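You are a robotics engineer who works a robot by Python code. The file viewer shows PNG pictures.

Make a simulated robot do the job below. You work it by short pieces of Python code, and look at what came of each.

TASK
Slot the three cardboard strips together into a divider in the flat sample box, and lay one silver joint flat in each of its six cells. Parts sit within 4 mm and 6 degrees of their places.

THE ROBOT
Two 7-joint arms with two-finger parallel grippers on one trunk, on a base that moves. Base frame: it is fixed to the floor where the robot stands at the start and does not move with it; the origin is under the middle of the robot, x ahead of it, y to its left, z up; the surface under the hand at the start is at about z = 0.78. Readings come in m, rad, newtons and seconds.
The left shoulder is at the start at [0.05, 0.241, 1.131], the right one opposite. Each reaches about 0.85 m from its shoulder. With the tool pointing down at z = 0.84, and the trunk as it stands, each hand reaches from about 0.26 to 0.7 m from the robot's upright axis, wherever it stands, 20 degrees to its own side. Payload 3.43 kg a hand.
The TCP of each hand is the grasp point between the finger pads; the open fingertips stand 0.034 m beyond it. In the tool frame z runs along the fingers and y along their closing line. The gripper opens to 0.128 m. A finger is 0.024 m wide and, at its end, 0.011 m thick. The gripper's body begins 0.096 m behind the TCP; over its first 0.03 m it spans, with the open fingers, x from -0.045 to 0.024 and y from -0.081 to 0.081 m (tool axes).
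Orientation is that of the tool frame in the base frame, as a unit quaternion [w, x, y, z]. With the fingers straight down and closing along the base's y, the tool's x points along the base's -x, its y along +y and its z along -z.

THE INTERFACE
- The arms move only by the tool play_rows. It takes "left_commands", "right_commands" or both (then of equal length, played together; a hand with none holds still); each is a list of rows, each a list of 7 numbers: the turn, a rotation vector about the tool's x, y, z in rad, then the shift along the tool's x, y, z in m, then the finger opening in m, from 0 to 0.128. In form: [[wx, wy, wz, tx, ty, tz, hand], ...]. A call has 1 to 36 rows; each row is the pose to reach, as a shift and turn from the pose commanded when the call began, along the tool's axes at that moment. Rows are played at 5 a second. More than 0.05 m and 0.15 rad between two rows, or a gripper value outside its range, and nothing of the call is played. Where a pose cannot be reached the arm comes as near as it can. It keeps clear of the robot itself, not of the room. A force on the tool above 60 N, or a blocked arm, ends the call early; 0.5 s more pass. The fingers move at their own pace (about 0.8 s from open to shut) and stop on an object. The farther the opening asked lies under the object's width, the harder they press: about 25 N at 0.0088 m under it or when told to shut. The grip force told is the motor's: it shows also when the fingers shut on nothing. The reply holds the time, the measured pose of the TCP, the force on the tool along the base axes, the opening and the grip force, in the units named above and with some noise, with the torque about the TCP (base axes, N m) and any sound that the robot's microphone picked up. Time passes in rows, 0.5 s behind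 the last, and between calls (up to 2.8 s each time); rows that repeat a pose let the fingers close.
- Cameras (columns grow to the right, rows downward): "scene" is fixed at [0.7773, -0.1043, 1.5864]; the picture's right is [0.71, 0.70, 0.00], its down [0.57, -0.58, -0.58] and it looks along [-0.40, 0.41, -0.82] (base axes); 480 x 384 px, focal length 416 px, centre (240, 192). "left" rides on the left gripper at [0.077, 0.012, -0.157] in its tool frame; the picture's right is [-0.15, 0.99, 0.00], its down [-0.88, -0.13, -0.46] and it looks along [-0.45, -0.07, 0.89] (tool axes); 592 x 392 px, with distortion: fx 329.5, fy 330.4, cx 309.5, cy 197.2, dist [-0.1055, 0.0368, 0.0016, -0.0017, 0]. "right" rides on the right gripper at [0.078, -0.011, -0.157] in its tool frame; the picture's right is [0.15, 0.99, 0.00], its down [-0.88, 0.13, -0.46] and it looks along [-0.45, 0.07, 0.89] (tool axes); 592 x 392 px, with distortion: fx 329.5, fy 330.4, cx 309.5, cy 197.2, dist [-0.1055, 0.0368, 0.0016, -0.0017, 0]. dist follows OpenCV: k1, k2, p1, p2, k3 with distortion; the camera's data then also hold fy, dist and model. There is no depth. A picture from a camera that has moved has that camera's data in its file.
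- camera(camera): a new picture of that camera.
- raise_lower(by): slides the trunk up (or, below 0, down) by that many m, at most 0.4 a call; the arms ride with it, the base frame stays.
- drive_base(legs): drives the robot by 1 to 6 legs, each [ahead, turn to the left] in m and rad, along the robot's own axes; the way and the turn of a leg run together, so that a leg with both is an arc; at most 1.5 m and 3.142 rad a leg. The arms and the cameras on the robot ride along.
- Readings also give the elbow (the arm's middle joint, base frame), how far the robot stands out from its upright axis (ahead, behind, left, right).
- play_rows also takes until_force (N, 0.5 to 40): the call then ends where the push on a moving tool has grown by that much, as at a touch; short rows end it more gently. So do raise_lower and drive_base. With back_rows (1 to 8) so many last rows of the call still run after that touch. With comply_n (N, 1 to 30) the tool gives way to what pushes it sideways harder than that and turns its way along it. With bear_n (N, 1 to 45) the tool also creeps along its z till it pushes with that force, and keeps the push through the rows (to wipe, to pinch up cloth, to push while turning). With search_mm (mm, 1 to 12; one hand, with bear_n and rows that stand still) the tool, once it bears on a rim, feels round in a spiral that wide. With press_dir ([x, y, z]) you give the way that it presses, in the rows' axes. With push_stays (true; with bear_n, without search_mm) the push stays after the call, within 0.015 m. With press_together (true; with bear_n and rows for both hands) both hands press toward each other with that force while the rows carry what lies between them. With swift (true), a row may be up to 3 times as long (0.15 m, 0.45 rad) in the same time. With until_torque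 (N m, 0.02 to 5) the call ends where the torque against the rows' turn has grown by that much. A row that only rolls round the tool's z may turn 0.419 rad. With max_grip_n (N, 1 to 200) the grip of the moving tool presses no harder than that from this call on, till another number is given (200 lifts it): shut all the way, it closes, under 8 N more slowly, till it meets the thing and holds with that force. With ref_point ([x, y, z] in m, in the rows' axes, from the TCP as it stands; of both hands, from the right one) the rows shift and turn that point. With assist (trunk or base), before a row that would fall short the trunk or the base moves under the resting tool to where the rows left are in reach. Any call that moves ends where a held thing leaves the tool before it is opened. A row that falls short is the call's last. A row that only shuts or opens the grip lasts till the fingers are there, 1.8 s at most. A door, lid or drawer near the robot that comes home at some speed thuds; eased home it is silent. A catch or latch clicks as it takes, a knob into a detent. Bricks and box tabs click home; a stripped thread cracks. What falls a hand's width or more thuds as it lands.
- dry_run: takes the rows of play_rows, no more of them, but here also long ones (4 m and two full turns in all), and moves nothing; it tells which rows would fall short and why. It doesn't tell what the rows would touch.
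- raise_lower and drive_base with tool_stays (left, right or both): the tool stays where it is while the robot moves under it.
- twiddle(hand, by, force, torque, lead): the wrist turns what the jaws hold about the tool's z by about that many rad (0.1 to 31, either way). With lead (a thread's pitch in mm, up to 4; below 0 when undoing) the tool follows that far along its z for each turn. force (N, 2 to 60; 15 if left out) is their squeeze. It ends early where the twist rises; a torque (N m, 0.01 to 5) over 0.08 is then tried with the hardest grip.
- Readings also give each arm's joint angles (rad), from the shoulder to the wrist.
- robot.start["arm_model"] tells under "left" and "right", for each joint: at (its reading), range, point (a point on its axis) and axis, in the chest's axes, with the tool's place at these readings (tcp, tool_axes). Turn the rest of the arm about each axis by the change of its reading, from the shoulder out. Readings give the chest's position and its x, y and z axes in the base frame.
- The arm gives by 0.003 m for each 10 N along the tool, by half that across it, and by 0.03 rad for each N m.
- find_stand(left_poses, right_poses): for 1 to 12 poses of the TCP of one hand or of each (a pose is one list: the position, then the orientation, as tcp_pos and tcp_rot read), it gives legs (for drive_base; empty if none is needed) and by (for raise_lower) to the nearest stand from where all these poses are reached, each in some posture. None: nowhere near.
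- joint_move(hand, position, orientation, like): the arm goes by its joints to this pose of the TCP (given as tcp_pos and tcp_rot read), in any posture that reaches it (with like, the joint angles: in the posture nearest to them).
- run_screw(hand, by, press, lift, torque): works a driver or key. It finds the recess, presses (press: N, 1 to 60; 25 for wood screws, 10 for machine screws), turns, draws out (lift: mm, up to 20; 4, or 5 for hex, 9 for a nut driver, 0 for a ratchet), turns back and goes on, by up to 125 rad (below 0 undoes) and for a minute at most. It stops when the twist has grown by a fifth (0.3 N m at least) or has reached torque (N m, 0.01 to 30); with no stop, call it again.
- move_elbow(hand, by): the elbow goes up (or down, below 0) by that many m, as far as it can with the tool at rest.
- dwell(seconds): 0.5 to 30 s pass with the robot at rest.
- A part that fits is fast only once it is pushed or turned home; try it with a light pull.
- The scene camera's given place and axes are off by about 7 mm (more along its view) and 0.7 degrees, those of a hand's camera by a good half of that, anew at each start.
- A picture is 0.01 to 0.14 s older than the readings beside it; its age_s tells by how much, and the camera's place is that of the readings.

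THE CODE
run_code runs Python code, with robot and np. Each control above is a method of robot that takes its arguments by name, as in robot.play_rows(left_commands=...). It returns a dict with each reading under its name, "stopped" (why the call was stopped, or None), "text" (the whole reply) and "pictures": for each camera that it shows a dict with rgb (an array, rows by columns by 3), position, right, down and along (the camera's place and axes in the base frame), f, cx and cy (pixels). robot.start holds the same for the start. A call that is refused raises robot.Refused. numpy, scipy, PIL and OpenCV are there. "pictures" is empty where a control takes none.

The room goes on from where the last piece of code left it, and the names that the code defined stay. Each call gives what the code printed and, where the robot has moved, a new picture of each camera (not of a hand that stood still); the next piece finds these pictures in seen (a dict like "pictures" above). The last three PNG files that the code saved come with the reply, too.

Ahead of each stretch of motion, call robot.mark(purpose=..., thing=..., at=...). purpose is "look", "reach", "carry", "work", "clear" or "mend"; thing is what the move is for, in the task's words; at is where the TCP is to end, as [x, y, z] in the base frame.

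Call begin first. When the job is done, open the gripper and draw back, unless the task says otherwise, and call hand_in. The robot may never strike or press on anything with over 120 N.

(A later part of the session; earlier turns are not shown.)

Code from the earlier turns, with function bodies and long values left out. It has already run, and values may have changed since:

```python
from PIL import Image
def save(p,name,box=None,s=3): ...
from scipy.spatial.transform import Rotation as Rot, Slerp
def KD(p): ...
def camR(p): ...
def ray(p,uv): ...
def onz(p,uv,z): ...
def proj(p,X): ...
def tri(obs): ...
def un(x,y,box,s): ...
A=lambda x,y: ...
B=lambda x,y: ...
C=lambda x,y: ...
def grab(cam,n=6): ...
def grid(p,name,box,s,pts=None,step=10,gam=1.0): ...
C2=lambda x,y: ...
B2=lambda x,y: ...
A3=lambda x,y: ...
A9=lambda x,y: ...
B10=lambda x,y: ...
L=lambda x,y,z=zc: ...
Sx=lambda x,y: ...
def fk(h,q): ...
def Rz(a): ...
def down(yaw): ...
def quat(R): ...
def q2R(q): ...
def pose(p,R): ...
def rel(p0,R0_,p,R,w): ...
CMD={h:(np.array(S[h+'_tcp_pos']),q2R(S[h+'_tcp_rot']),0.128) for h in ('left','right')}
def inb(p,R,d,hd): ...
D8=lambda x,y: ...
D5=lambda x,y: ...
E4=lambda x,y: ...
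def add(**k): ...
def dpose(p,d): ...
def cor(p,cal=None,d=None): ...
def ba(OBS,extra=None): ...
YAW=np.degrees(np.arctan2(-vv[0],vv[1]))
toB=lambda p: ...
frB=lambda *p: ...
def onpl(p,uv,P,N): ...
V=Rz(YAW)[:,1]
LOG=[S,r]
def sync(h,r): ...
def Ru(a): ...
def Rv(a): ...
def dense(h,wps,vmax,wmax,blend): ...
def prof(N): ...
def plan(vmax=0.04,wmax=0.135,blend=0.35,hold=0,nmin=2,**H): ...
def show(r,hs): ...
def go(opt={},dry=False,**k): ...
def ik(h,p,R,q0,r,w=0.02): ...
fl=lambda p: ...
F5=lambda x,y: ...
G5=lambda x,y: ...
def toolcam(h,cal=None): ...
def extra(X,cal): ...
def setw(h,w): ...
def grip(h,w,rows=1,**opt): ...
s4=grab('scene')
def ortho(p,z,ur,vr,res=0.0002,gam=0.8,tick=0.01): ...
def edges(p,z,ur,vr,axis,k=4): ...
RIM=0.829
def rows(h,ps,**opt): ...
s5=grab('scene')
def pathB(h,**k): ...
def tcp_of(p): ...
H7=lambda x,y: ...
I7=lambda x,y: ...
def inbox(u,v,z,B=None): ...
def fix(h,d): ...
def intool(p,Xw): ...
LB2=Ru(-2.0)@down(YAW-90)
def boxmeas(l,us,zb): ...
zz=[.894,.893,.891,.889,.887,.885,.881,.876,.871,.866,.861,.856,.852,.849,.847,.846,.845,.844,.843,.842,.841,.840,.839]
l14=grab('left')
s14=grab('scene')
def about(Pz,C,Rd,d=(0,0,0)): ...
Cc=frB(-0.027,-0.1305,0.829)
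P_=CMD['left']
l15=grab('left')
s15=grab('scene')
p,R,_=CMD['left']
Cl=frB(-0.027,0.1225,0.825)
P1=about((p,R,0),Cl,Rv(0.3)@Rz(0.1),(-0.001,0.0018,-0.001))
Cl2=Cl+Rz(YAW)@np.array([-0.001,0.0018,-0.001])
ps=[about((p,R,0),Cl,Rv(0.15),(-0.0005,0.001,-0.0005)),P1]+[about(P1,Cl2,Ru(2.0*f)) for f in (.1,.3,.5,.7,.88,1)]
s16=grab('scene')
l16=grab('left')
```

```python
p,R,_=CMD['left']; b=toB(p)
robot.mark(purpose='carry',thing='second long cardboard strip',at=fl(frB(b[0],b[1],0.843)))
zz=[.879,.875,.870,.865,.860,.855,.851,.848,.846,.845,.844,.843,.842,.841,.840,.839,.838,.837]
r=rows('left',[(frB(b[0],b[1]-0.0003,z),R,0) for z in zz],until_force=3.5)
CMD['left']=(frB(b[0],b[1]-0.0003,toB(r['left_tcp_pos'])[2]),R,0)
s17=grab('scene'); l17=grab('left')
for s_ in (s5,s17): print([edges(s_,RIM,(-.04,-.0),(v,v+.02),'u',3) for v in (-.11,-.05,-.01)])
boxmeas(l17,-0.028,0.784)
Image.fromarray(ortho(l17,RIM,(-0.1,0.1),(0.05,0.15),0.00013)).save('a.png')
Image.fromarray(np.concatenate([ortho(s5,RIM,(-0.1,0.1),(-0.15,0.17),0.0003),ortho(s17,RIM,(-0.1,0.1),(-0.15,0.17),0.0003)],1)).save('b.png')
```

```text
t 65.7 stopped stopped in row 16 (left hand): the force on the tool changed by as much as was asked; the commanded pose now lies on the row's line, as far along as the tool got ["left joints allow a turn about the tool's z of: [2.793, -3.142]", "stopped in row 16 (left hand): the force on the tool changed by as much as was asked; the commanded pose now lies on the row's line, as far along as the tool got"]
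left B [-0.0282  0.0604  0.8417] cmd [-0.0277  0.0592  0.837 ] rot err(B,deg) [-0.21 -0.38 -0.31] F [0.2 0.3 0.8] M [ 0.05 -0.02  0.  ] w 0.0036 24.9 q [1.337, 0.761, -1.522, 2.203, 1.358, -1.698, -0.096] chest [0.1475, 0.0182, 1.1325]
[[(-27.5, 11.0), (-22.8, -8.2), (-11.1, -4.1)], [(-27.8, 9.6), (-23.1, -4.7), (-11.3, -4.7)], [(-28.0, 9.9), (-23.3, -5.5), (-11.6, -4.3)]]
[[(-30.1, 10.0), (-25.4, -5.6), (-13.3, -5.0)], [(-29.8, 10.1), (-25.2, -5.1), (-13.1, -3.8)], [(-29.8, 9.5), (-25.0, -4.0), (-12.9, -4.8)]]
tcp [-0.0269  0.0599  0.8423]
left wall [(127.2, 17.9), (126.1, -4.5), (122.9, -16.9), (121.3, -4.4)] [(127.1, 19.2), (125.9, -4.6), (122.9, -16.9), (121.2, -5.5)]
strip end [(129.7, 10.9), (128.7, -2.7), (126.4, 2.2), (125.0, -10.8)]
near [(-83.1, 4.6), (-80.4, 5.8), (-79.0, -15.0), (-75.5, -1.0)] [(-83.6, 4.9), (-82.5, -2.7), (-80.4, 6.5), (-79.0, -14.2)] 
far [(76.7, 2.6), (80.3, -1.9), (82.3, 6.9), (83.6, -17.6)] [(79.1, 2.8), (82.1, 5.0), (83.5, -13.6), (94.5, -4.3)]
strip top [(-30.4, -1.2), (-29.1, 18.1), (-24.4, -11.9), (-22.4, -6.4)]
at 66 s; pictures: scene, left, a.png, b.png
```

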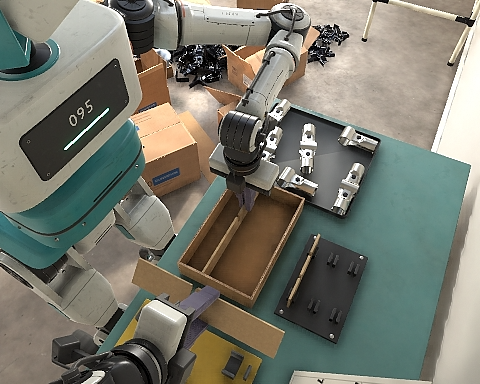

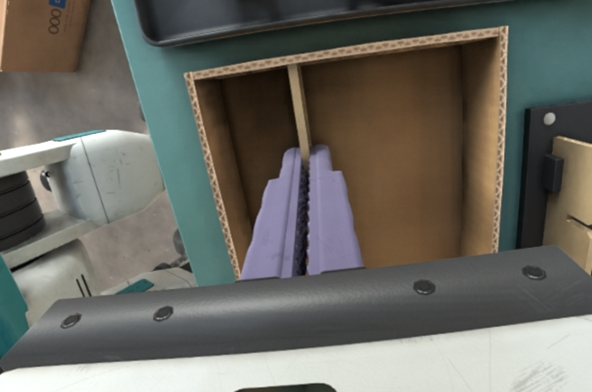

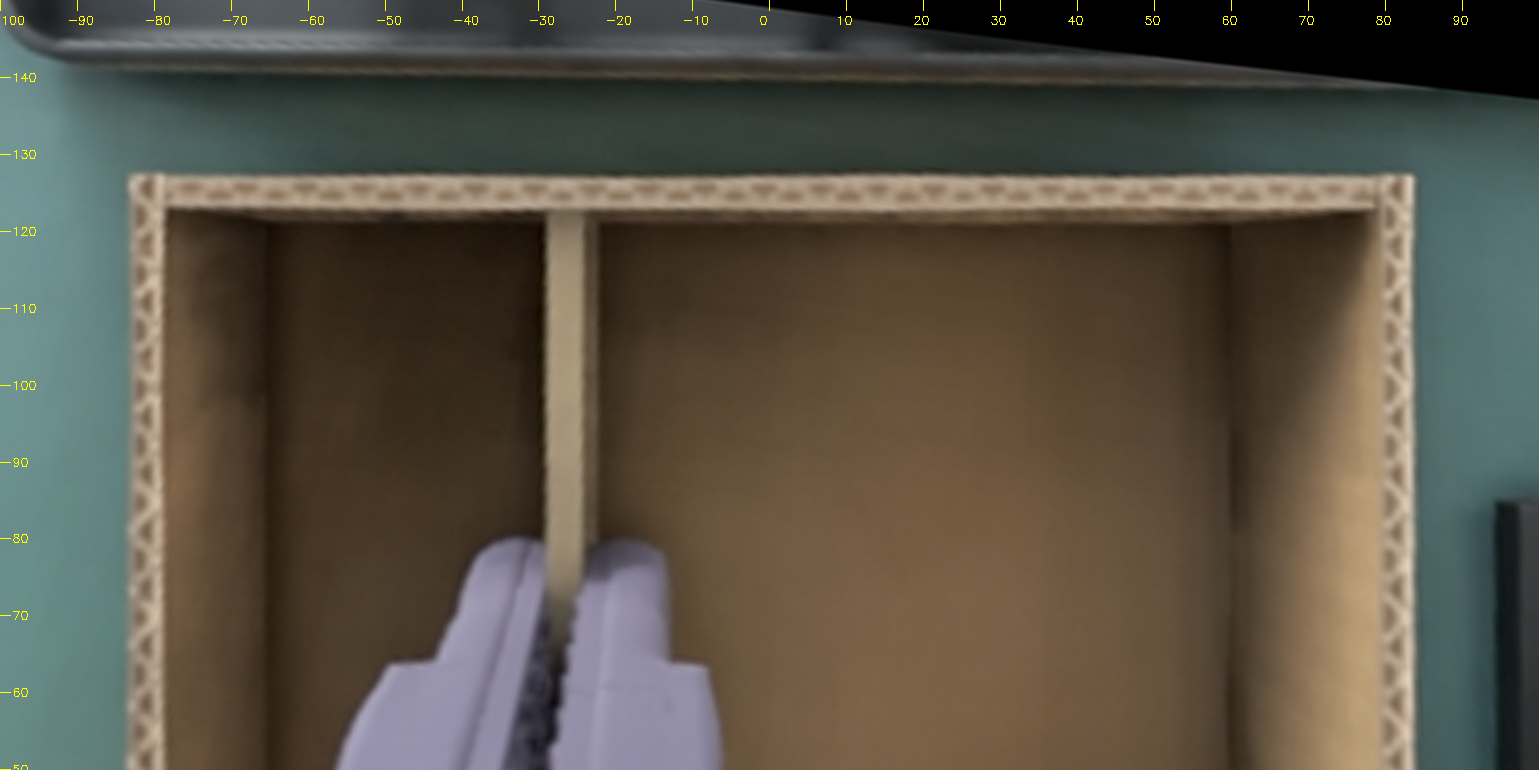

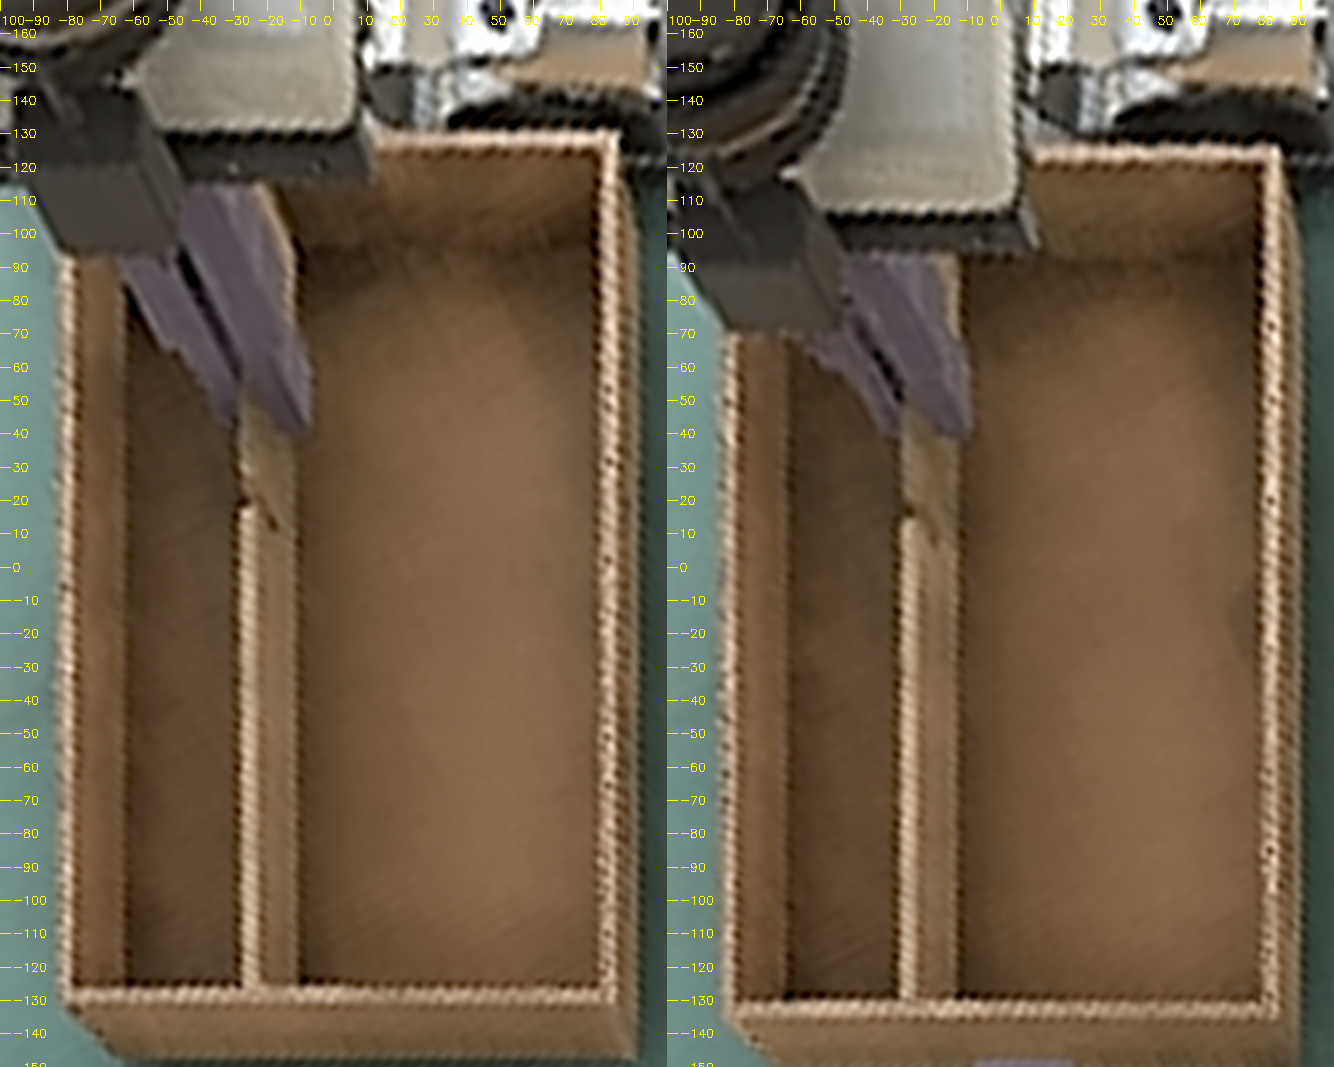

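```python
p,R,_=CMD['left']
robot.mark(purpose='clear',thing='second long cardboard strip',at=fl(p+[0,0,0.08]))
r=rows('left',[(p,R,0.008),(p,R,0.026)])
def avgpose(h,k): return np.mean([x[h+'_tcp_pos'] for x in LOG[-k:]],0),Rot.from_matrix([q2R(x[h+'_tcp_rot']) for x in LOG[-k:]]).mean().as_matrix()
pR,RR=avgpose('right',6); RL=np.c_[RR[:,0],RR[:,2],-RR[:,1]]
pg=pR+RR@np.array([0.060,0.034,0.032]); ppre=pg-0.042*RL[:,2]
k=dict(left=[(p+[0,0,0.10],R,0.026),(ppre-0.05*RL[:,2],RL,0.03),(ppre,RL,0.03)],vmax=0.03,blend=0.5)
print(pathB('left',**k)[:6])
robot.mark(purpose='mend',thing='first long cardboard strip',at=fl(pg))
r=go(**k)
l18=grab('left'); r18=grab('right'); s18=grab('scene')
grid(l18,'a.png',(150,0,470,300),4); grid(r18,'b.png',(200,0,592,300),4)
```

```text
t 67.1 stopped None ['left_mean force: [0.06, 0.25, 0.15]', 'right_mean force: [-0.1, 0.17, 0.15]', "left joints allow a turn about the tool's z of: [2.793, -3.142]"]
left B [-0.0283  0.0602  0.8415] cmd [-0.0277  0.0592  0.8417] rot err(B,deg) [ 0.09 -0.02 -0.29] F [ 0.5 -0.2 -0.5] M [-0.02  0.01  0.  ] w 0.0259 0.1 q [1.337, 0.754, -1.524, 2.197, 1.361, -1.703, -0.094] chest [0.1475, 0.0183, 1.1325]
[[-0.0277  0.0592  0.8492]
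 [-0.0277  0.0592  0.8717]
 [-0.0277  0.0592  0.9016]
 [-0.0276  0.0581  0.9301]
 [-0.0267  0.0488  0.9476]
 [-0.0254  0.0339  0.9575]]
t 71.4 stopped None ["left joints allow a turn about the tool's z of: [4.538, -2.269]"]
left B [-0.0129 -0.1743  1.0323] cmd [-0.0104 -0.1739  1.0298] rot err(B,deg) [ 0.17  0.   -0.24] F [-0.2  0.4 -0.2] M [0. 0. 0.] w 0.0287 0.1 q [1.62, 0.599, -1.396, 2.077, 1.751, -0.951, 1.51] chest [0.1475, 0.0183, 1.1325]
at 71 s; pictures: scene, left, a.png, b.png
```

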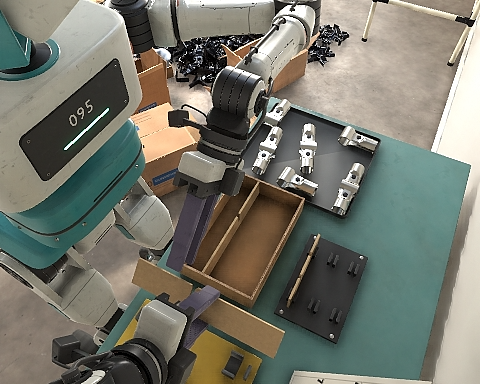

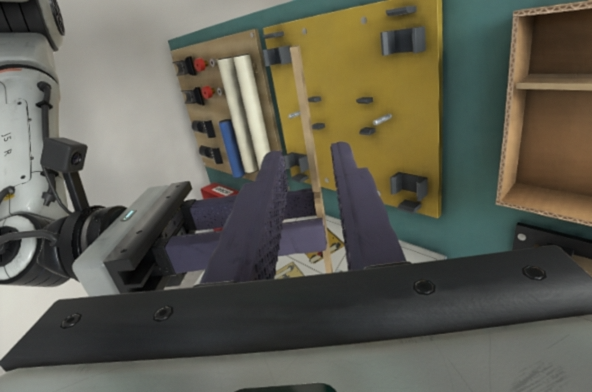

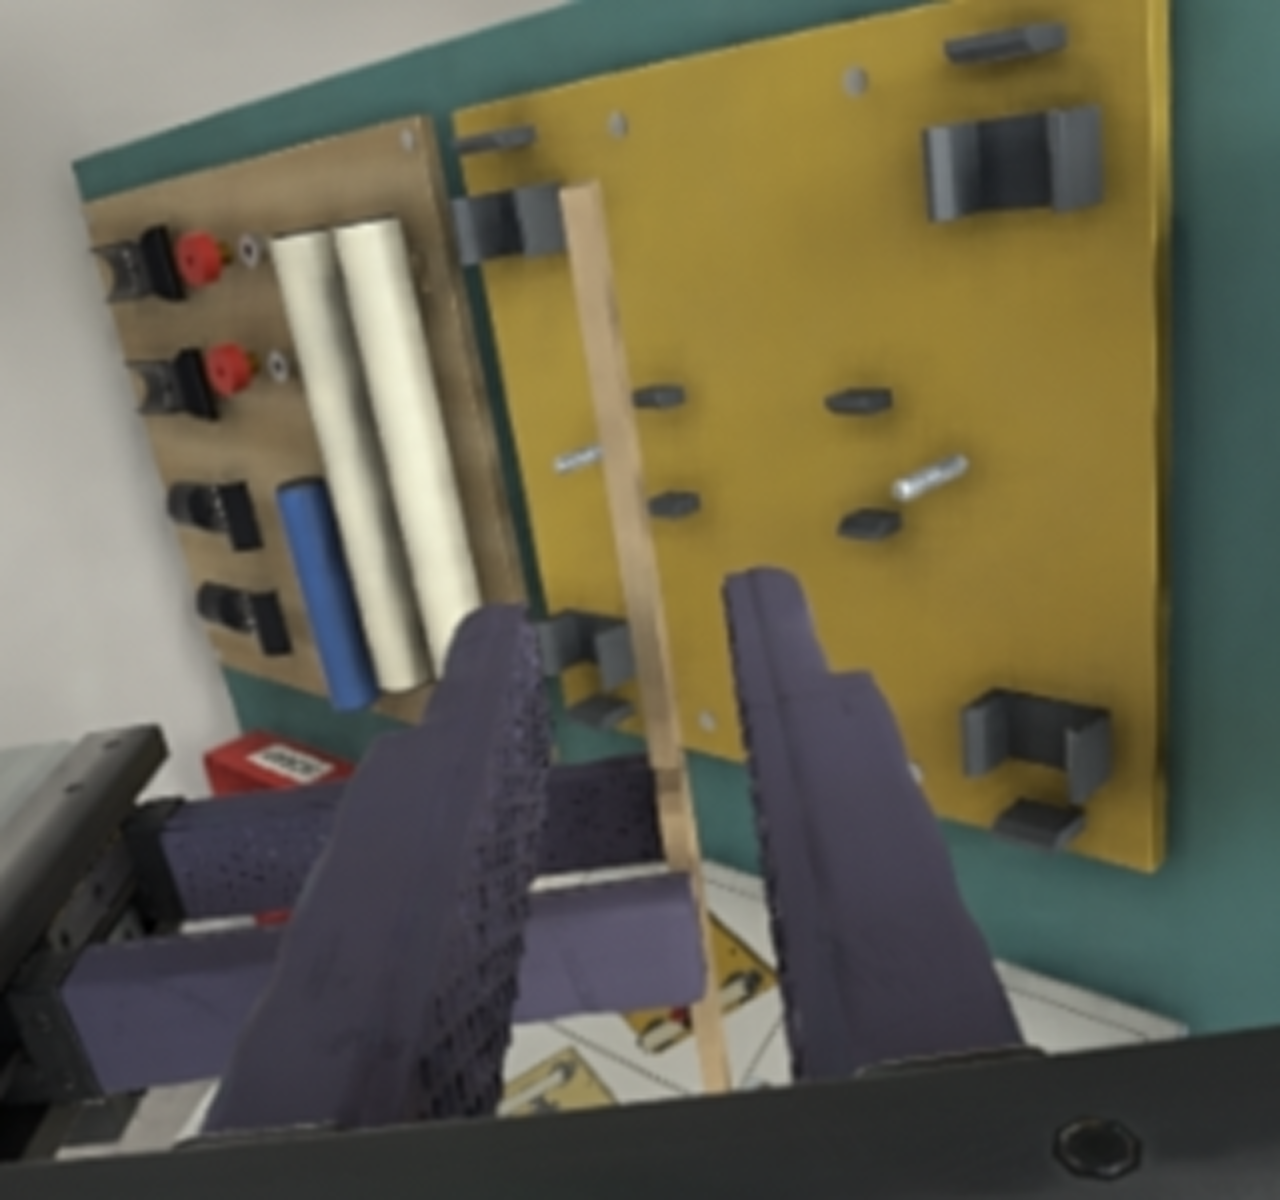

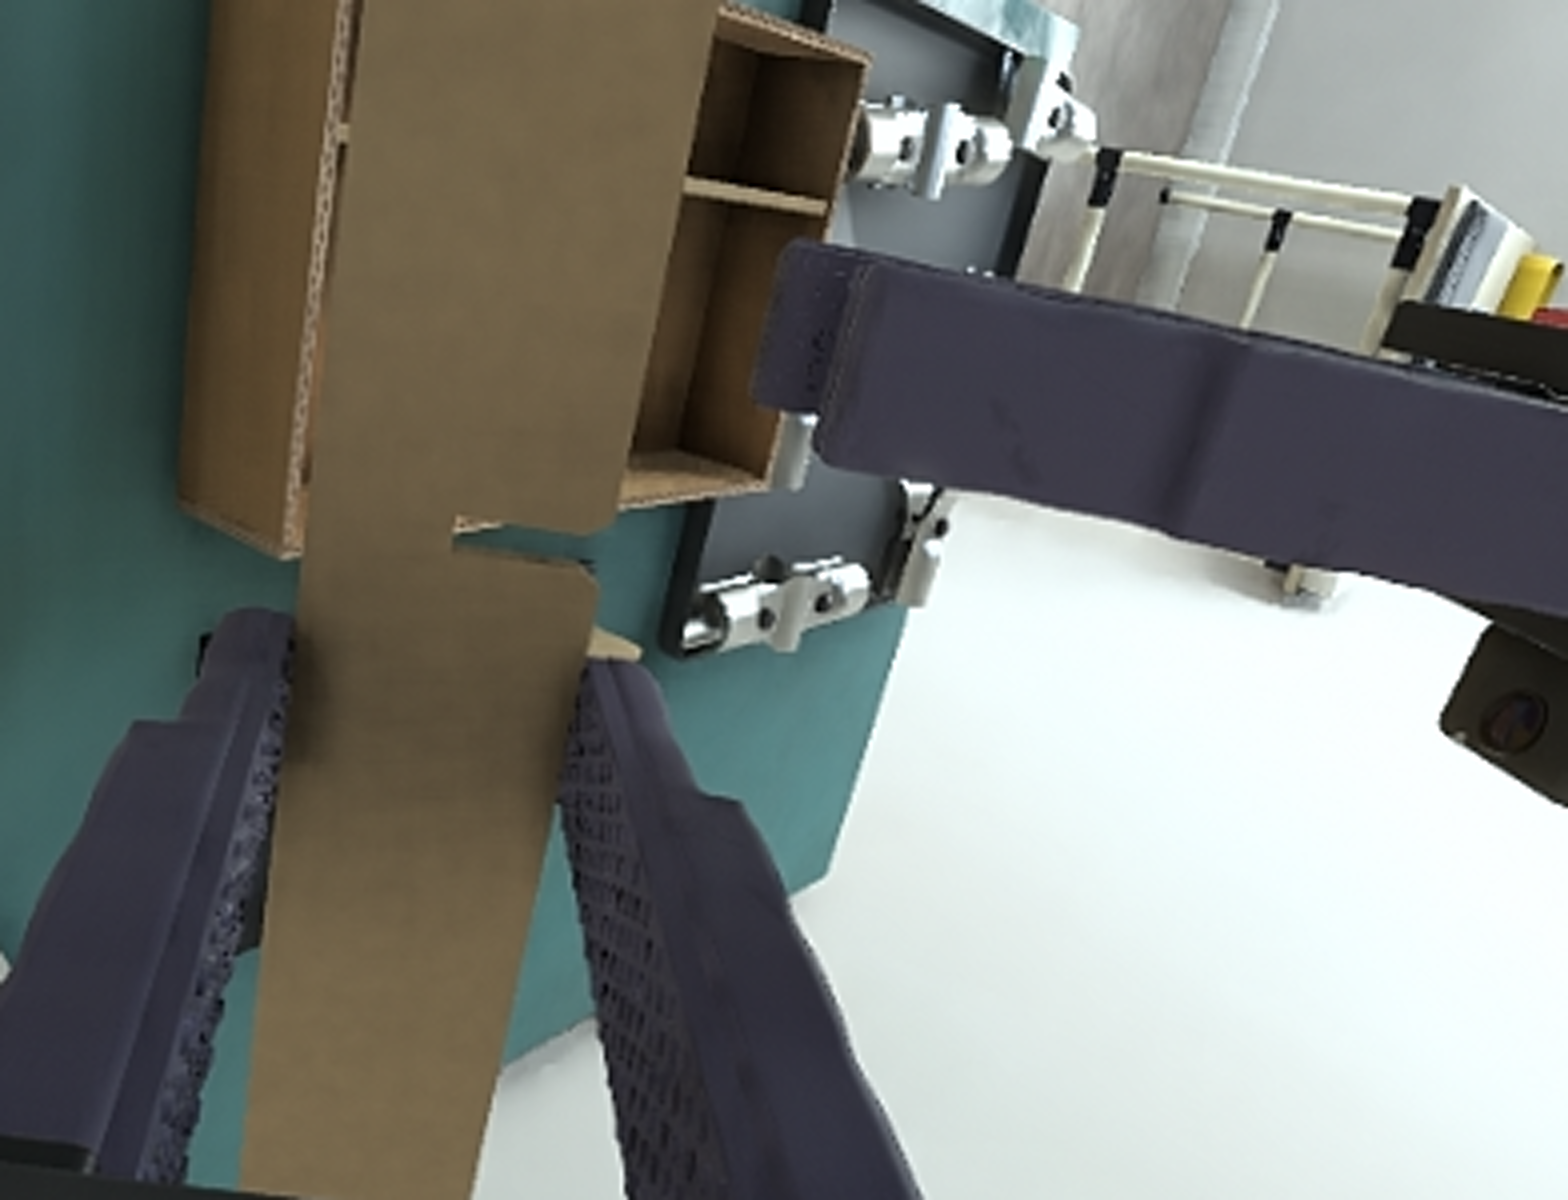

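```python
tl=toolcam('left')
a=[onz(tl,un(x,y,(150,0),4),0.054) for x,y in [(558,188),(570,187),(652,767),(677,765),(705,1090),(725,1088)]]
print(np.array(a))
dy=float((a[0][1]+a[2][1])/2+0.0022); print('dy',dy)
assert abs(dy)<0.004
pg2=CMD['left'][0]+RL@np.array([0,dy,0.044])
r=go(left=[(pg2,RL,0.018)],vmax=0.012)
r=grip('left',0.0)
assert 0.002<r['left_grip_width']<0.005
show(r,['right'])
r=grip('right',0.075,max_grip_n=200)
l19=grab('left'); r19=grab('right')
```

```text
[[ 0.0681 -0.002   0.054 ]
 [ 0.0679 -0.0003  0.054 ]
 [-0.0285 -0.0015  0.054 ]
 [-0.0287  0.003   0.054 ]
 [-0.1025 -0.0008  0.054 ]
 [-0.1025  0.0033  0.054 ]]
dy 0.0004376510255342252
t 72.9 stopped None ["left joints allow a turn about the tool's z of: [4.538, -1.396]"]
left B [-0.0113 -0.2034  0.9992] cmd [-0.0107 -0.2045  0.9983] rot err(B,deg) [ 0.21 -0.04 -0.36] F [ 0.1 -0.8  0.1] M [ 0.04 -0.02  0.  ] w 0.0179 0.0 q [1.574, 0.503, -1.456, 2.032, 1.639, -0.899, 1.555] chest [0.1475, 0.0183, 1.1325]
t 73.4 stopped None ['left_mean force: [-0.29, 0.65, -0.12]', 'right_mean force: [-0.43, -0.46, 0.33]', "left joints allow a turn about the tool's z of: [4.538, -1.396]"]
left B [-0.0113 -0.2033  0.9991] cmd [-0.0107 -0.2045  0.9983] rot err(B,deg) [ 0.19  0.11 -0.29] F [-0.6 -0.3  0.4] M [-0.04  0.07  0.07] w 0.0036 25.2 q [1.573, 0.503, -1.456, 2.032, 1.637, -0.899, 1.557] chest [0.1475, 0.0183, 1.1325]
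t 73.4 stopped None ['left_mean force: [-0.29, 0.65, -0.12]', 'right_mean force: [-0.43, -0.46, 0.33]', "left joints allow a turn about the tool's z of: [4.538, -1.396]"]
right B [ 0.049  -0.2508  0.9984] cmd [ 0.05 -0.25  1.  ] rot err(B,deg) [ 0.4  -0.04 -0.54] F [-0.5 -0.6  0.1] M [ 0.02 -0.05 -0.05] w 0.0433 15.0 q [1.187, 1.004, -0.983, 1.885, -1.133, 1.309, -2.36] chest [0.1475, 0.0183, 1.1325]
t 74.2 stopped None ['left_mean force: [0.23, 0.34, -0.04]', 'right_mean force: [0.14, -0.1, 0.04]', "right joints allow a turn about the tool's z of: [5.585, -0.698]"]
right B [ 0.049  -0.2508  0.9983] cmd [ 0.05 -0.25  1.  ] rot err(B,deg) [ 0.41  0.   -0.64] F [-0.1 -1.1 -0.5] M [-0.01  0.   -0.01] w 0.0752 0.0 q [1.187, 1.004, -0.983, 1.885, -1.133, 1.307, -2.36] chest [0.1475, 0.0183, 1.1325]
at 74 s; pictures: scene, right, left
```

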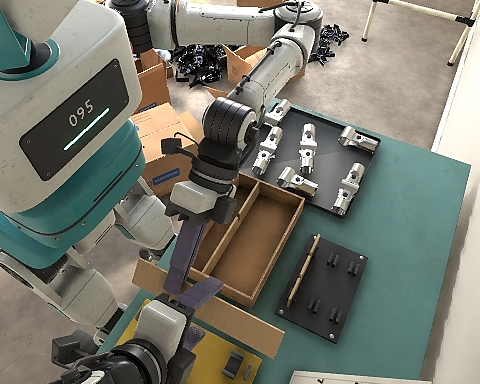

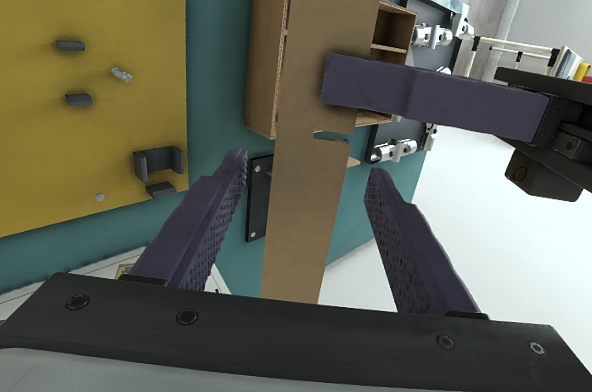

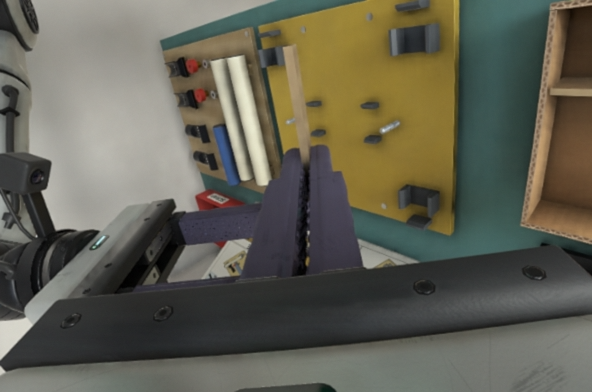

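```python
tl=toolcam('left'); print(onz(tl,(289,46),0.010))
cornL=np.array([0.068,0,0.054]); cornR=np.array([-0.182,0,0.054])
CMD['left']=(CMD['left'][0],Rz(-0.25)@CMD['left'][1],0)
LB3=Ru(-2.0)@down(YAW-90)
ph=frB(0.0266,0.1205,0.835)-LB3@cornL
p,R,_=CMD['left']; pr,Rr,_=CMD['right']
k=dict(left=[(p+0.06*V,R,0),(ph+[0,0,0.06],LB3,0),(ph,LB3,0)],vmax=0.025,wmax=0.12,blend=0.6)
rr=plan(**k)['left_commands']
print(np.array([toB(p+R@np.array(x[3:6])+R@Rot.from_rotvec(x[:3]).as_matrix()@cornR) for x in rr]))
RW=(frB(0.0,-0.30,1.01),Rr,0.04)
r2_=plan(right=[(pr-0.03*Rr[:,2],Rr,0.075),RW],vmax=0.02)['right_commands']; r2_+= [r2_[-1]]*(len(rr)-len(r2_))
print(robot.dry_run(left_commands=rr,right_commands=r2_)['text'])
```

```text
[0.0696 0.0011 0.01  ]
[[ 0.1708 -0.2386  0.9596]
 [ 0.1708 -0.22    0.9596]
 [ 0.1708 -0.1976  0.9599]
 [ 0.1705 -0.1881  0.9615]
 [ 0.1686 -0.1896  0.9637]
 [ 0.1646 -0.1921  0.965 ]
 [ 0.1588 -0.1941  0.9654]
 [ 0.1513 -0.1952  0.9647]
 [ 0.1421 -0.1953  0.9629]
 [ 0.1315 -0.1941  0.96  ]
 [ 0.1197 -0.1915  0.9559]
 [ 0.1068 -0.1873  0.9508]
 [ 0.0931 -0.1814  0.9446]
 [ 0.0789 -0.1736  0.9373]
 [ 0.0643 -0.1639  0.9291]
 [ 0.0496 -0.1522  0.9199]
 [ 0.0358 -0.1392  0.9092]
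 [ 0.0279 -0.1308  0.8922]
 [ 0.0266 -0.1294  0.8686]
 [ 0.0266 -0.1293  0.8499]
 [ 0.0266 -0.1293  0.8437]]
every row is in reach
at 74 s; pictures: scene
```

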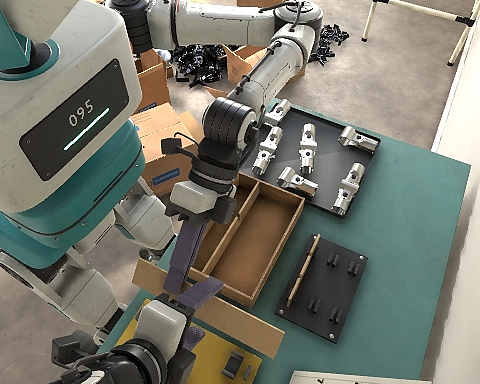

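```python
robot.mark(purpose='carry',thing='first long cardboard strip',at=fl(frB(0.0266,0.053,0.838)))
r=robot.play_rows(left_commands=rr,right_commands=r2_); LOG.append(r); CMD['left']=(ph,LB3,0); CMD['right']=RW; show(r,['left','right'])
l20=grab('left'); r20=grab('right'); s20=grab('scene')
boxmeas(l20,0.0266,0.835)
print('standing',edges(l20,0.828,(-.04,-.01),(.09,.115),'u'),edges(l20,0.828,(-.04,-.01),(.025,.04),'u'))
Image.fromarray(ortho(l20,RIM,(-0.1,0.1),(0.0,0.15),0.00013)).save('a.png')
grid(r20,'b.png',(260,10,460,190),7,gam=0.8)
grid(s20,'c.png',(170,140,320,315),7,gam=0.8)
```

```text
t 78.8 stopped None ["left joints allow a turn about the tool's z of: [2.618, -3.316]", "right joints allow a turn about the tool's z of: [5.585, -0.524]"]
left B [0.0245 0.0534 0.8924] cmd [0.0266 0.0544 0.8913] rot err(B,deg) [-0.13 -0.01  0.1 ] F [-0.7 -0.4  0. ] M [-0.01 -0.03 -0.03] w 0.0038 25.0 q [1.534, 0.826, -1.548, 2.063, 1.557, -1.543, -0.295] chest [0.1468, 0.0165, 1.1339]
right B [ 0.0002 -0.3006  1.01  ] cmd [-0.   -0.3   1.01] rot err(B,deg) [ 0.17  0.12 -0.24] F [ 0.5 -0.9 -1.1] M [0.01 0.02 0.04] w 0.0397 0.1 q [1.14, 1.243, -0.925, 2.016, -0.993, 1.321, -2.447] chest [0.1468, 0.0165, 1.1339]
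tcp [0.0242 0.0547 0.8919]
left wall [(128.6, 13.6), (126.0, -4.0), (124.0, 4.3), (122.5, -18.8)] [(128.4, 18.1), (125.9, -3.9), (123.9, 3.6), (122.7, -17.2)]
strip end [(128.5, 15.1), (124.1, 3.7), (123.0, -17.7), (121.9, 7.8)]
near [(-84.4, 3.1), (-81.7, 5.4), (-80.2, -12.5), (-72.3, -0.8)] [(-85.0, 3.9), (-83.7, -1.8), (-82.0, 5.2), (-80.2, -10.2)] 
far [(76.3, 2.5), (79.0, 7.6), (81.9, 5.7), (83.3, -16.4)] [(70.9, 4.0), (74.7, 1.5), (81.6, 4.0), (83.2, -12.4)]
strip top [(22.2, 12.7), (23.4, -0.7), (26.7, -4.8), (28.8, -8.5)]
standing [(-31.7, -1.1), (-30.1, 15.6), (-25.3, -10.0), (-15.1, -2.6)] [(-30.3, 11.3), (-25.6, -7.2), (-15.3, -3.3), (-12.0, 2.7)]
at 79 s; pictures: scene, right, left, a.png, b.png, c.png
```

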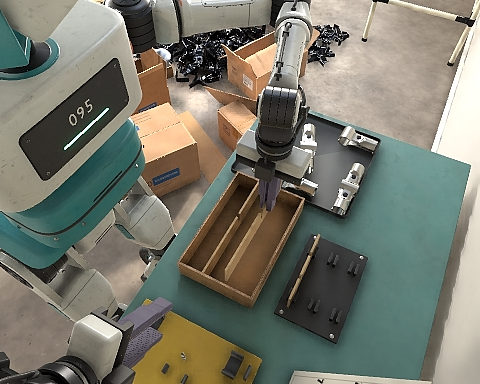

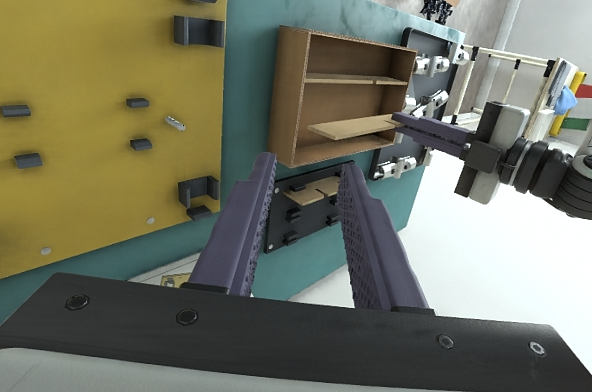

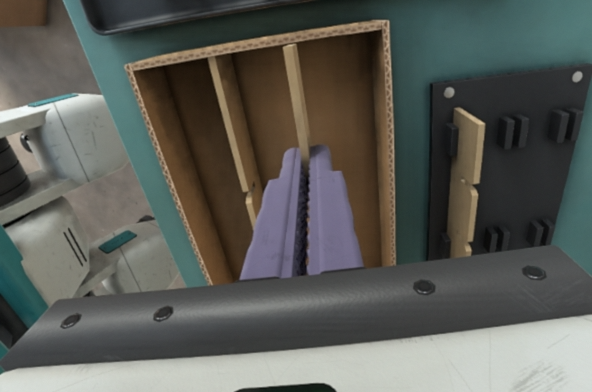

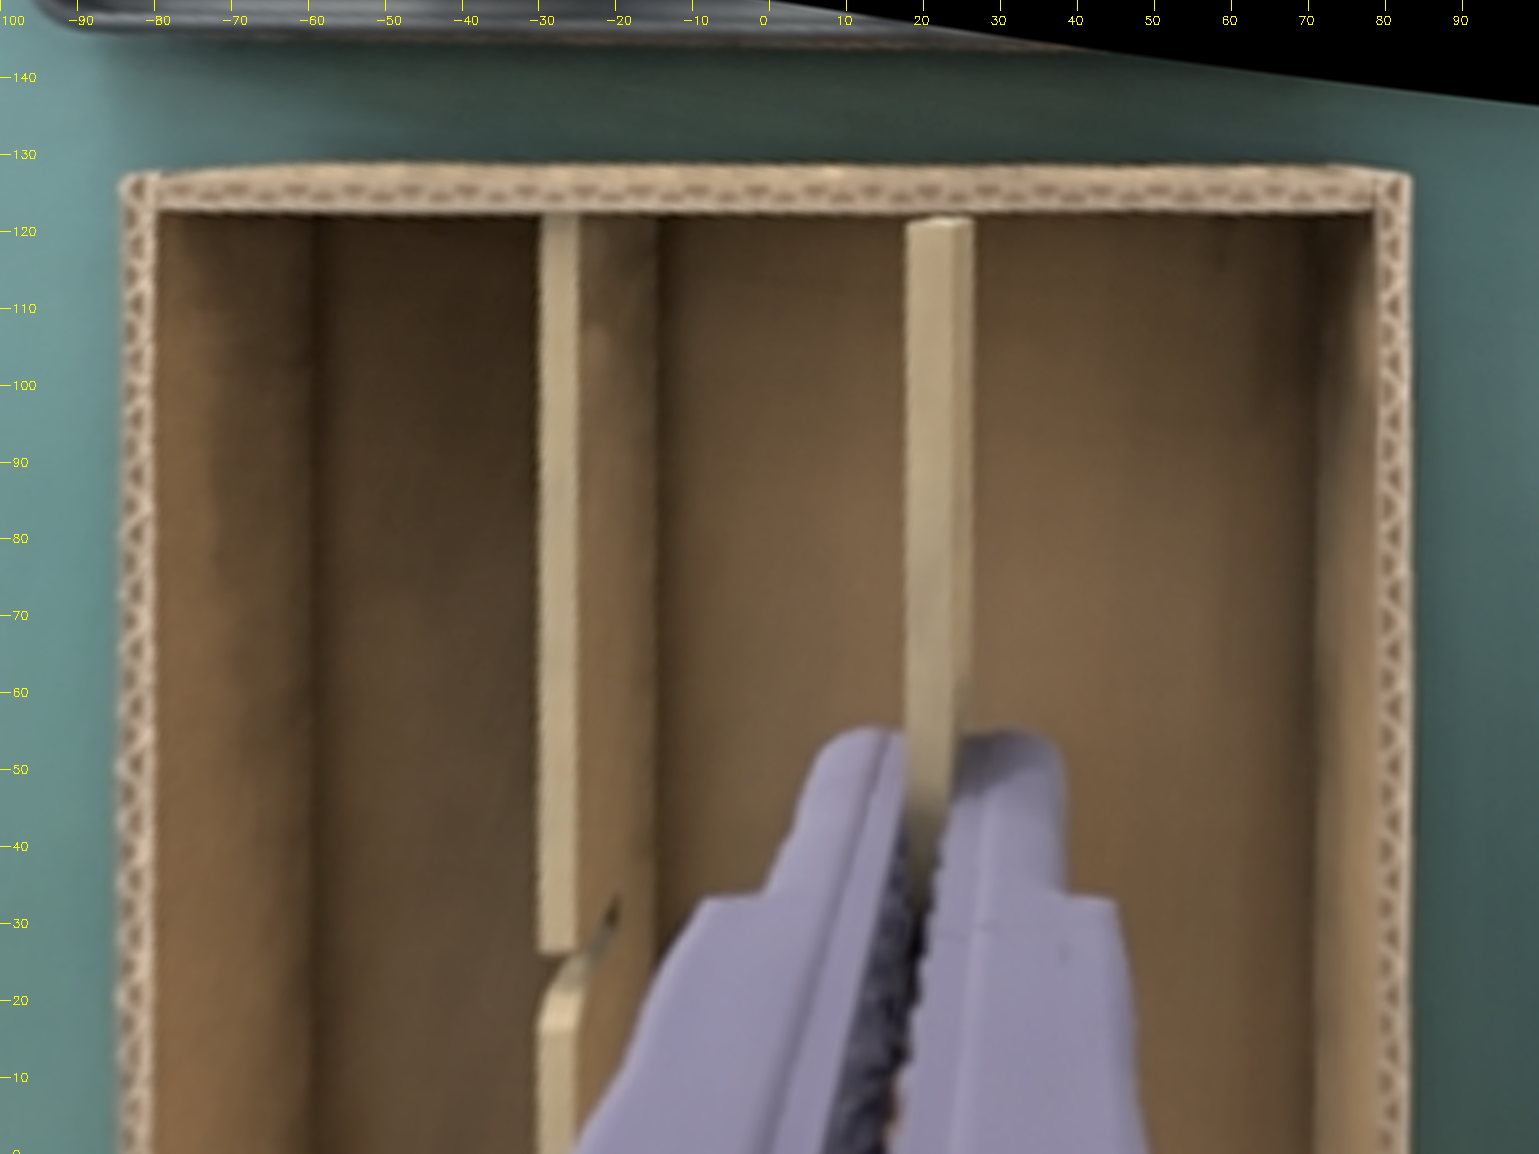

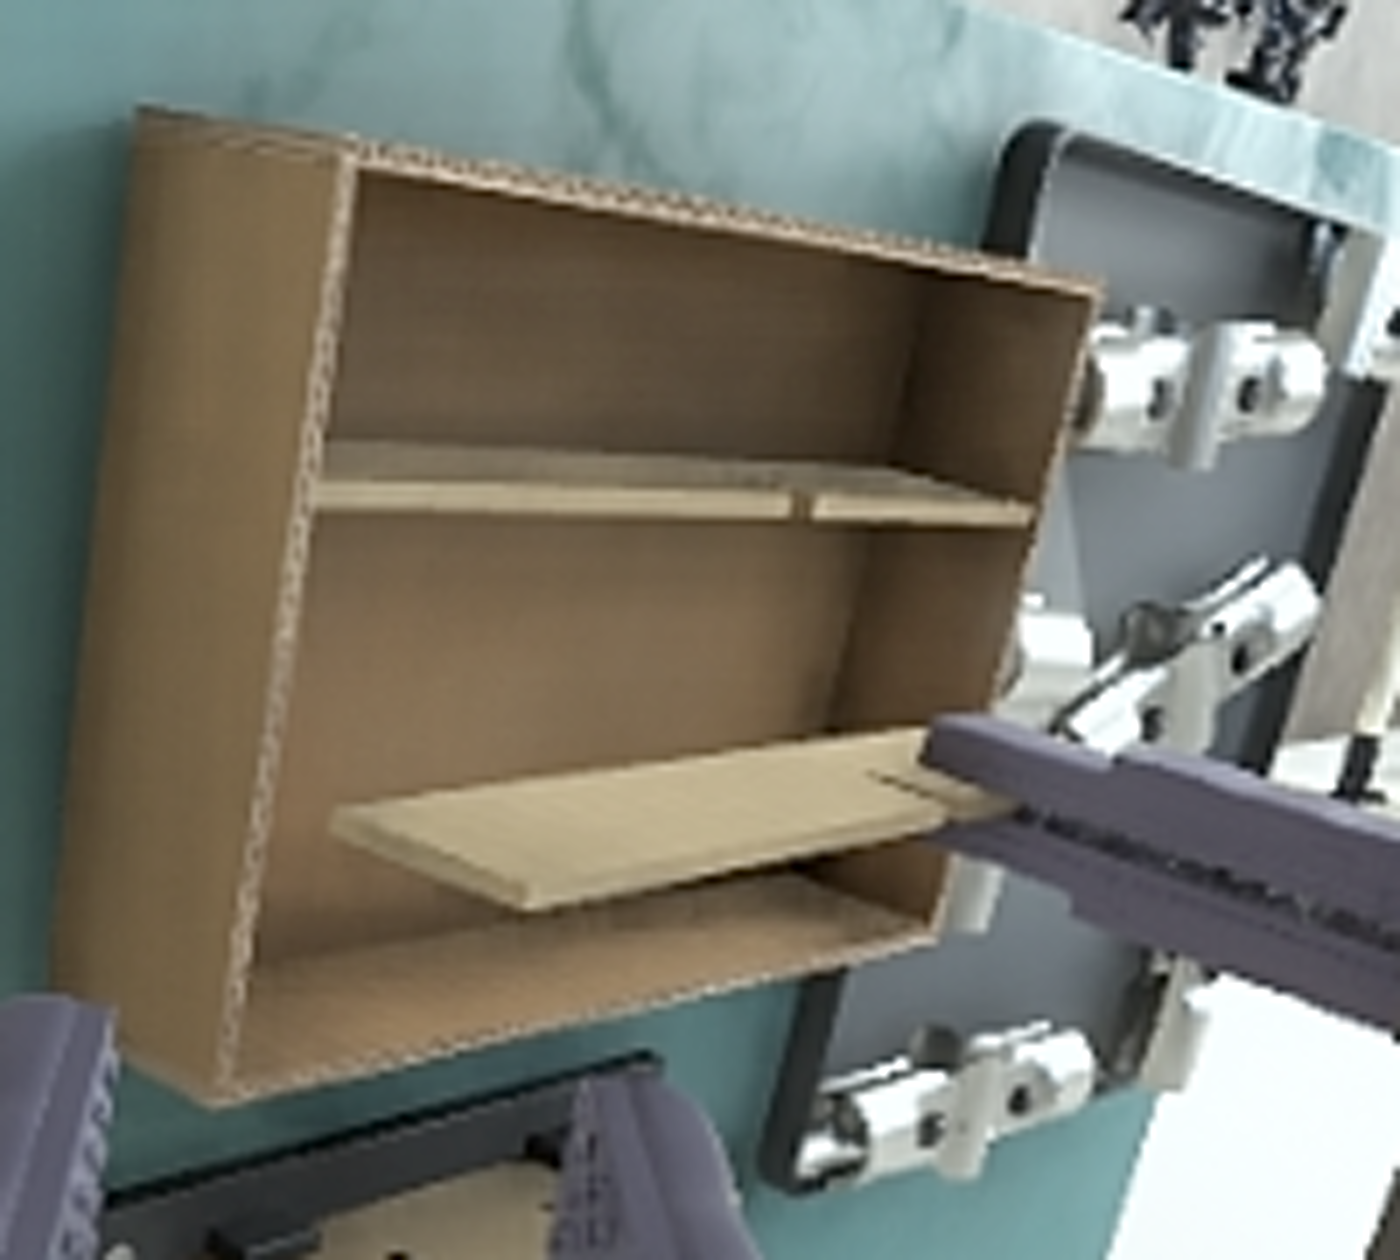

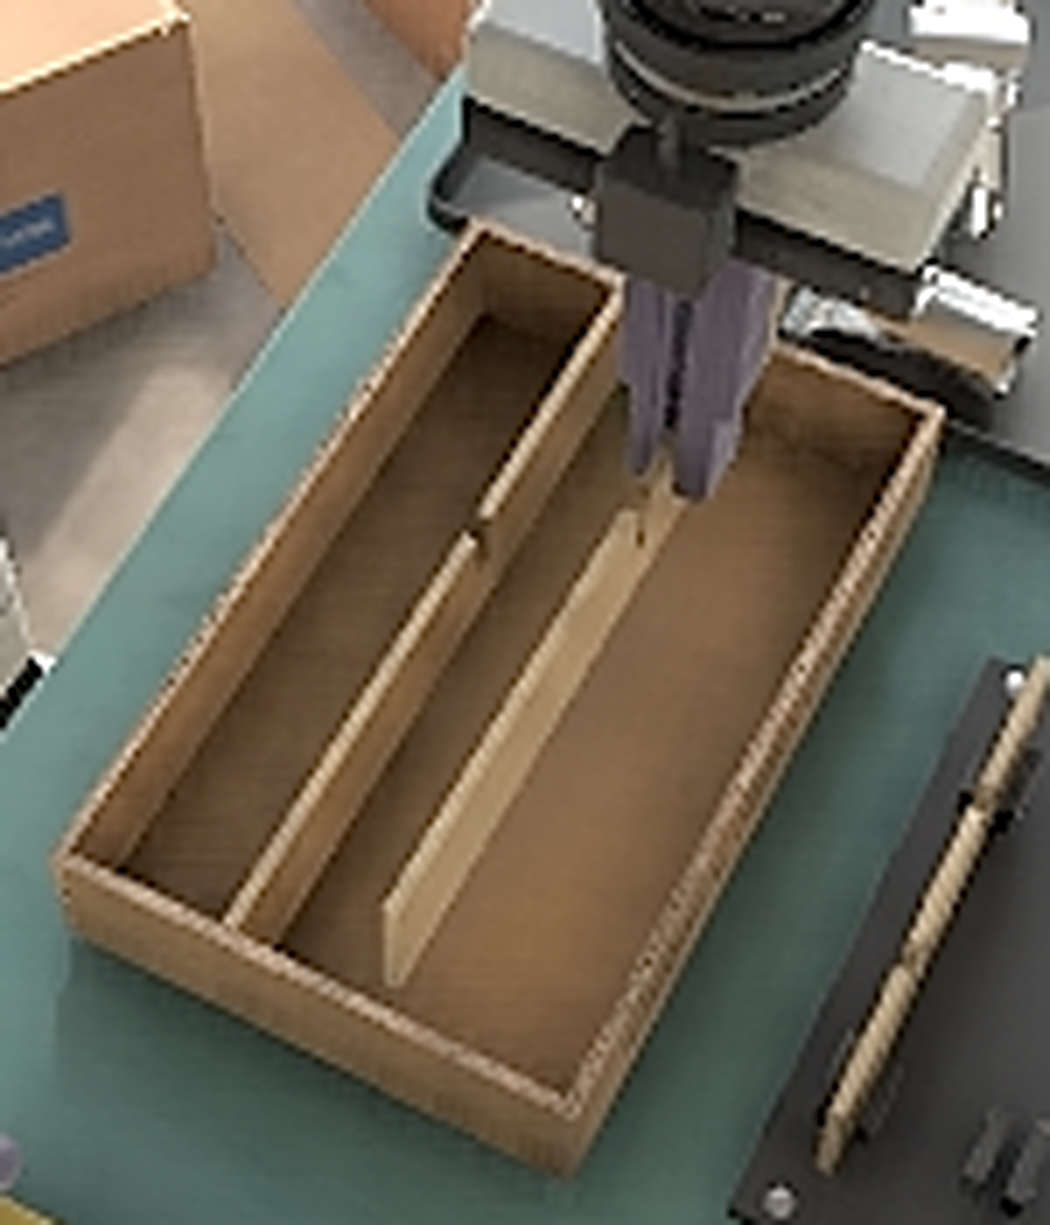

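```python
H7=lambda x,y:(r20,un(x,y,(260,10),7)); I7=lambda x,y:(s20,un(x,y,(170,140),7))
for nm,o in dict(top=[H7(526,898),I7(388,908)],bot=[H7(332,820),I7(395,985)],st=[H7(312,497),I7(229,925)],fr=[H7(216,1108),I7(571,1117)],nr=[H7(343,140),I7(52,857)]).items():
    Xp,e=tri([(cor(p),uv) for p,uv in o]); print(nm,toB(Xp),e)
p,R,_=CMD['left']
r=rows('left',[(p+Rz(YAW)@np.array([du,-0.0002,-dz]),R,0) for du,dz in [(.001,.0005),(.0019,.002),(.0019,.004),(.0019,.006),(.0019,.008),(.0019,.010),(.0019,.011)]],until_force=2)
l21=grab('left')
boxmeas(l21,0.0266,0.825)
Image.fromarray(ortho(l21,RIM,(-0.05,0.05),(0.1,0.14),0.00007)).save('a.png')
```

```text
top [ 0.0246 -0.1281  0.8886] [array([ 0.8, -0.6]), array([0.2, 0.6])]
bot [ 0.0255 -0.129   0.844 ] [array([ 0.1, -0.1]), array([0. , 0.1])]
st [-0.0268 -0.1301  0.8302] [array([ 0.5, -0.5]), array([0.2, 0.4])]
fr [ 0.0827 -0.1363  0.8327] [array([ 0.2, -0.1]), array([0. , 0.1])]
nr [-0.082  -0.1352  0.8308] [array([ 0.3, -0.3]), array([0.1, 0.2])]
t 80.6 stopped None ["left joints allow a turn about the tool's z of: [2.618, -3.316]"]
left B [0.0273 0.0538 0.882 ] cmd [0.0285 0.0542 0.8803] rot err(B,deg) [-0.13 -0.01  0.1 ] F [-0.3 -0.9  1.1] M [ 0.03  0.   -0.02] w 0.0038 24.6 q [1.513, 0.822, -1.56, 2.049, 1.532, -1.525, -0.302] chest [0.1468, 0.0165, 1.1338]
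tcp [0.0283 0.0543 0.8807]
left wall [(128.5, 13.6), (125.9, -4.2), (123.9, 4.6), (122.5, -19.8)] [(128.4, 19.1), (126.0, -3.9), (124.0, 3.9), (122.8, -18.2)]
strip end [(128.3, 17.4), (122.7, -11.8), (121.6, 19.1), (120.7, -5.4)]
near [(-83.1, 3.0), (-80.4, 5.5), (-78.9, -13.0), (-73.0, -1.1)] [(-83.5, 3.8), (-82.3, -2.0), (-80.4, 5.6), (-78.7, -10.9)] 
far [(76.9, 2.4), (79.6, 9.8), (82.6, 6.6), (83.9, -17.7)] [(72.1, 2.8), (79.4, 5.1), (82.3, 4.0), (83.7, -10.6)]
strip top [(25.1, -0.7), (26.3, 13.5), (30.8, -5.8), (32.8, -8.6)]
at 81 s; pictures: scene, left, a.png
```

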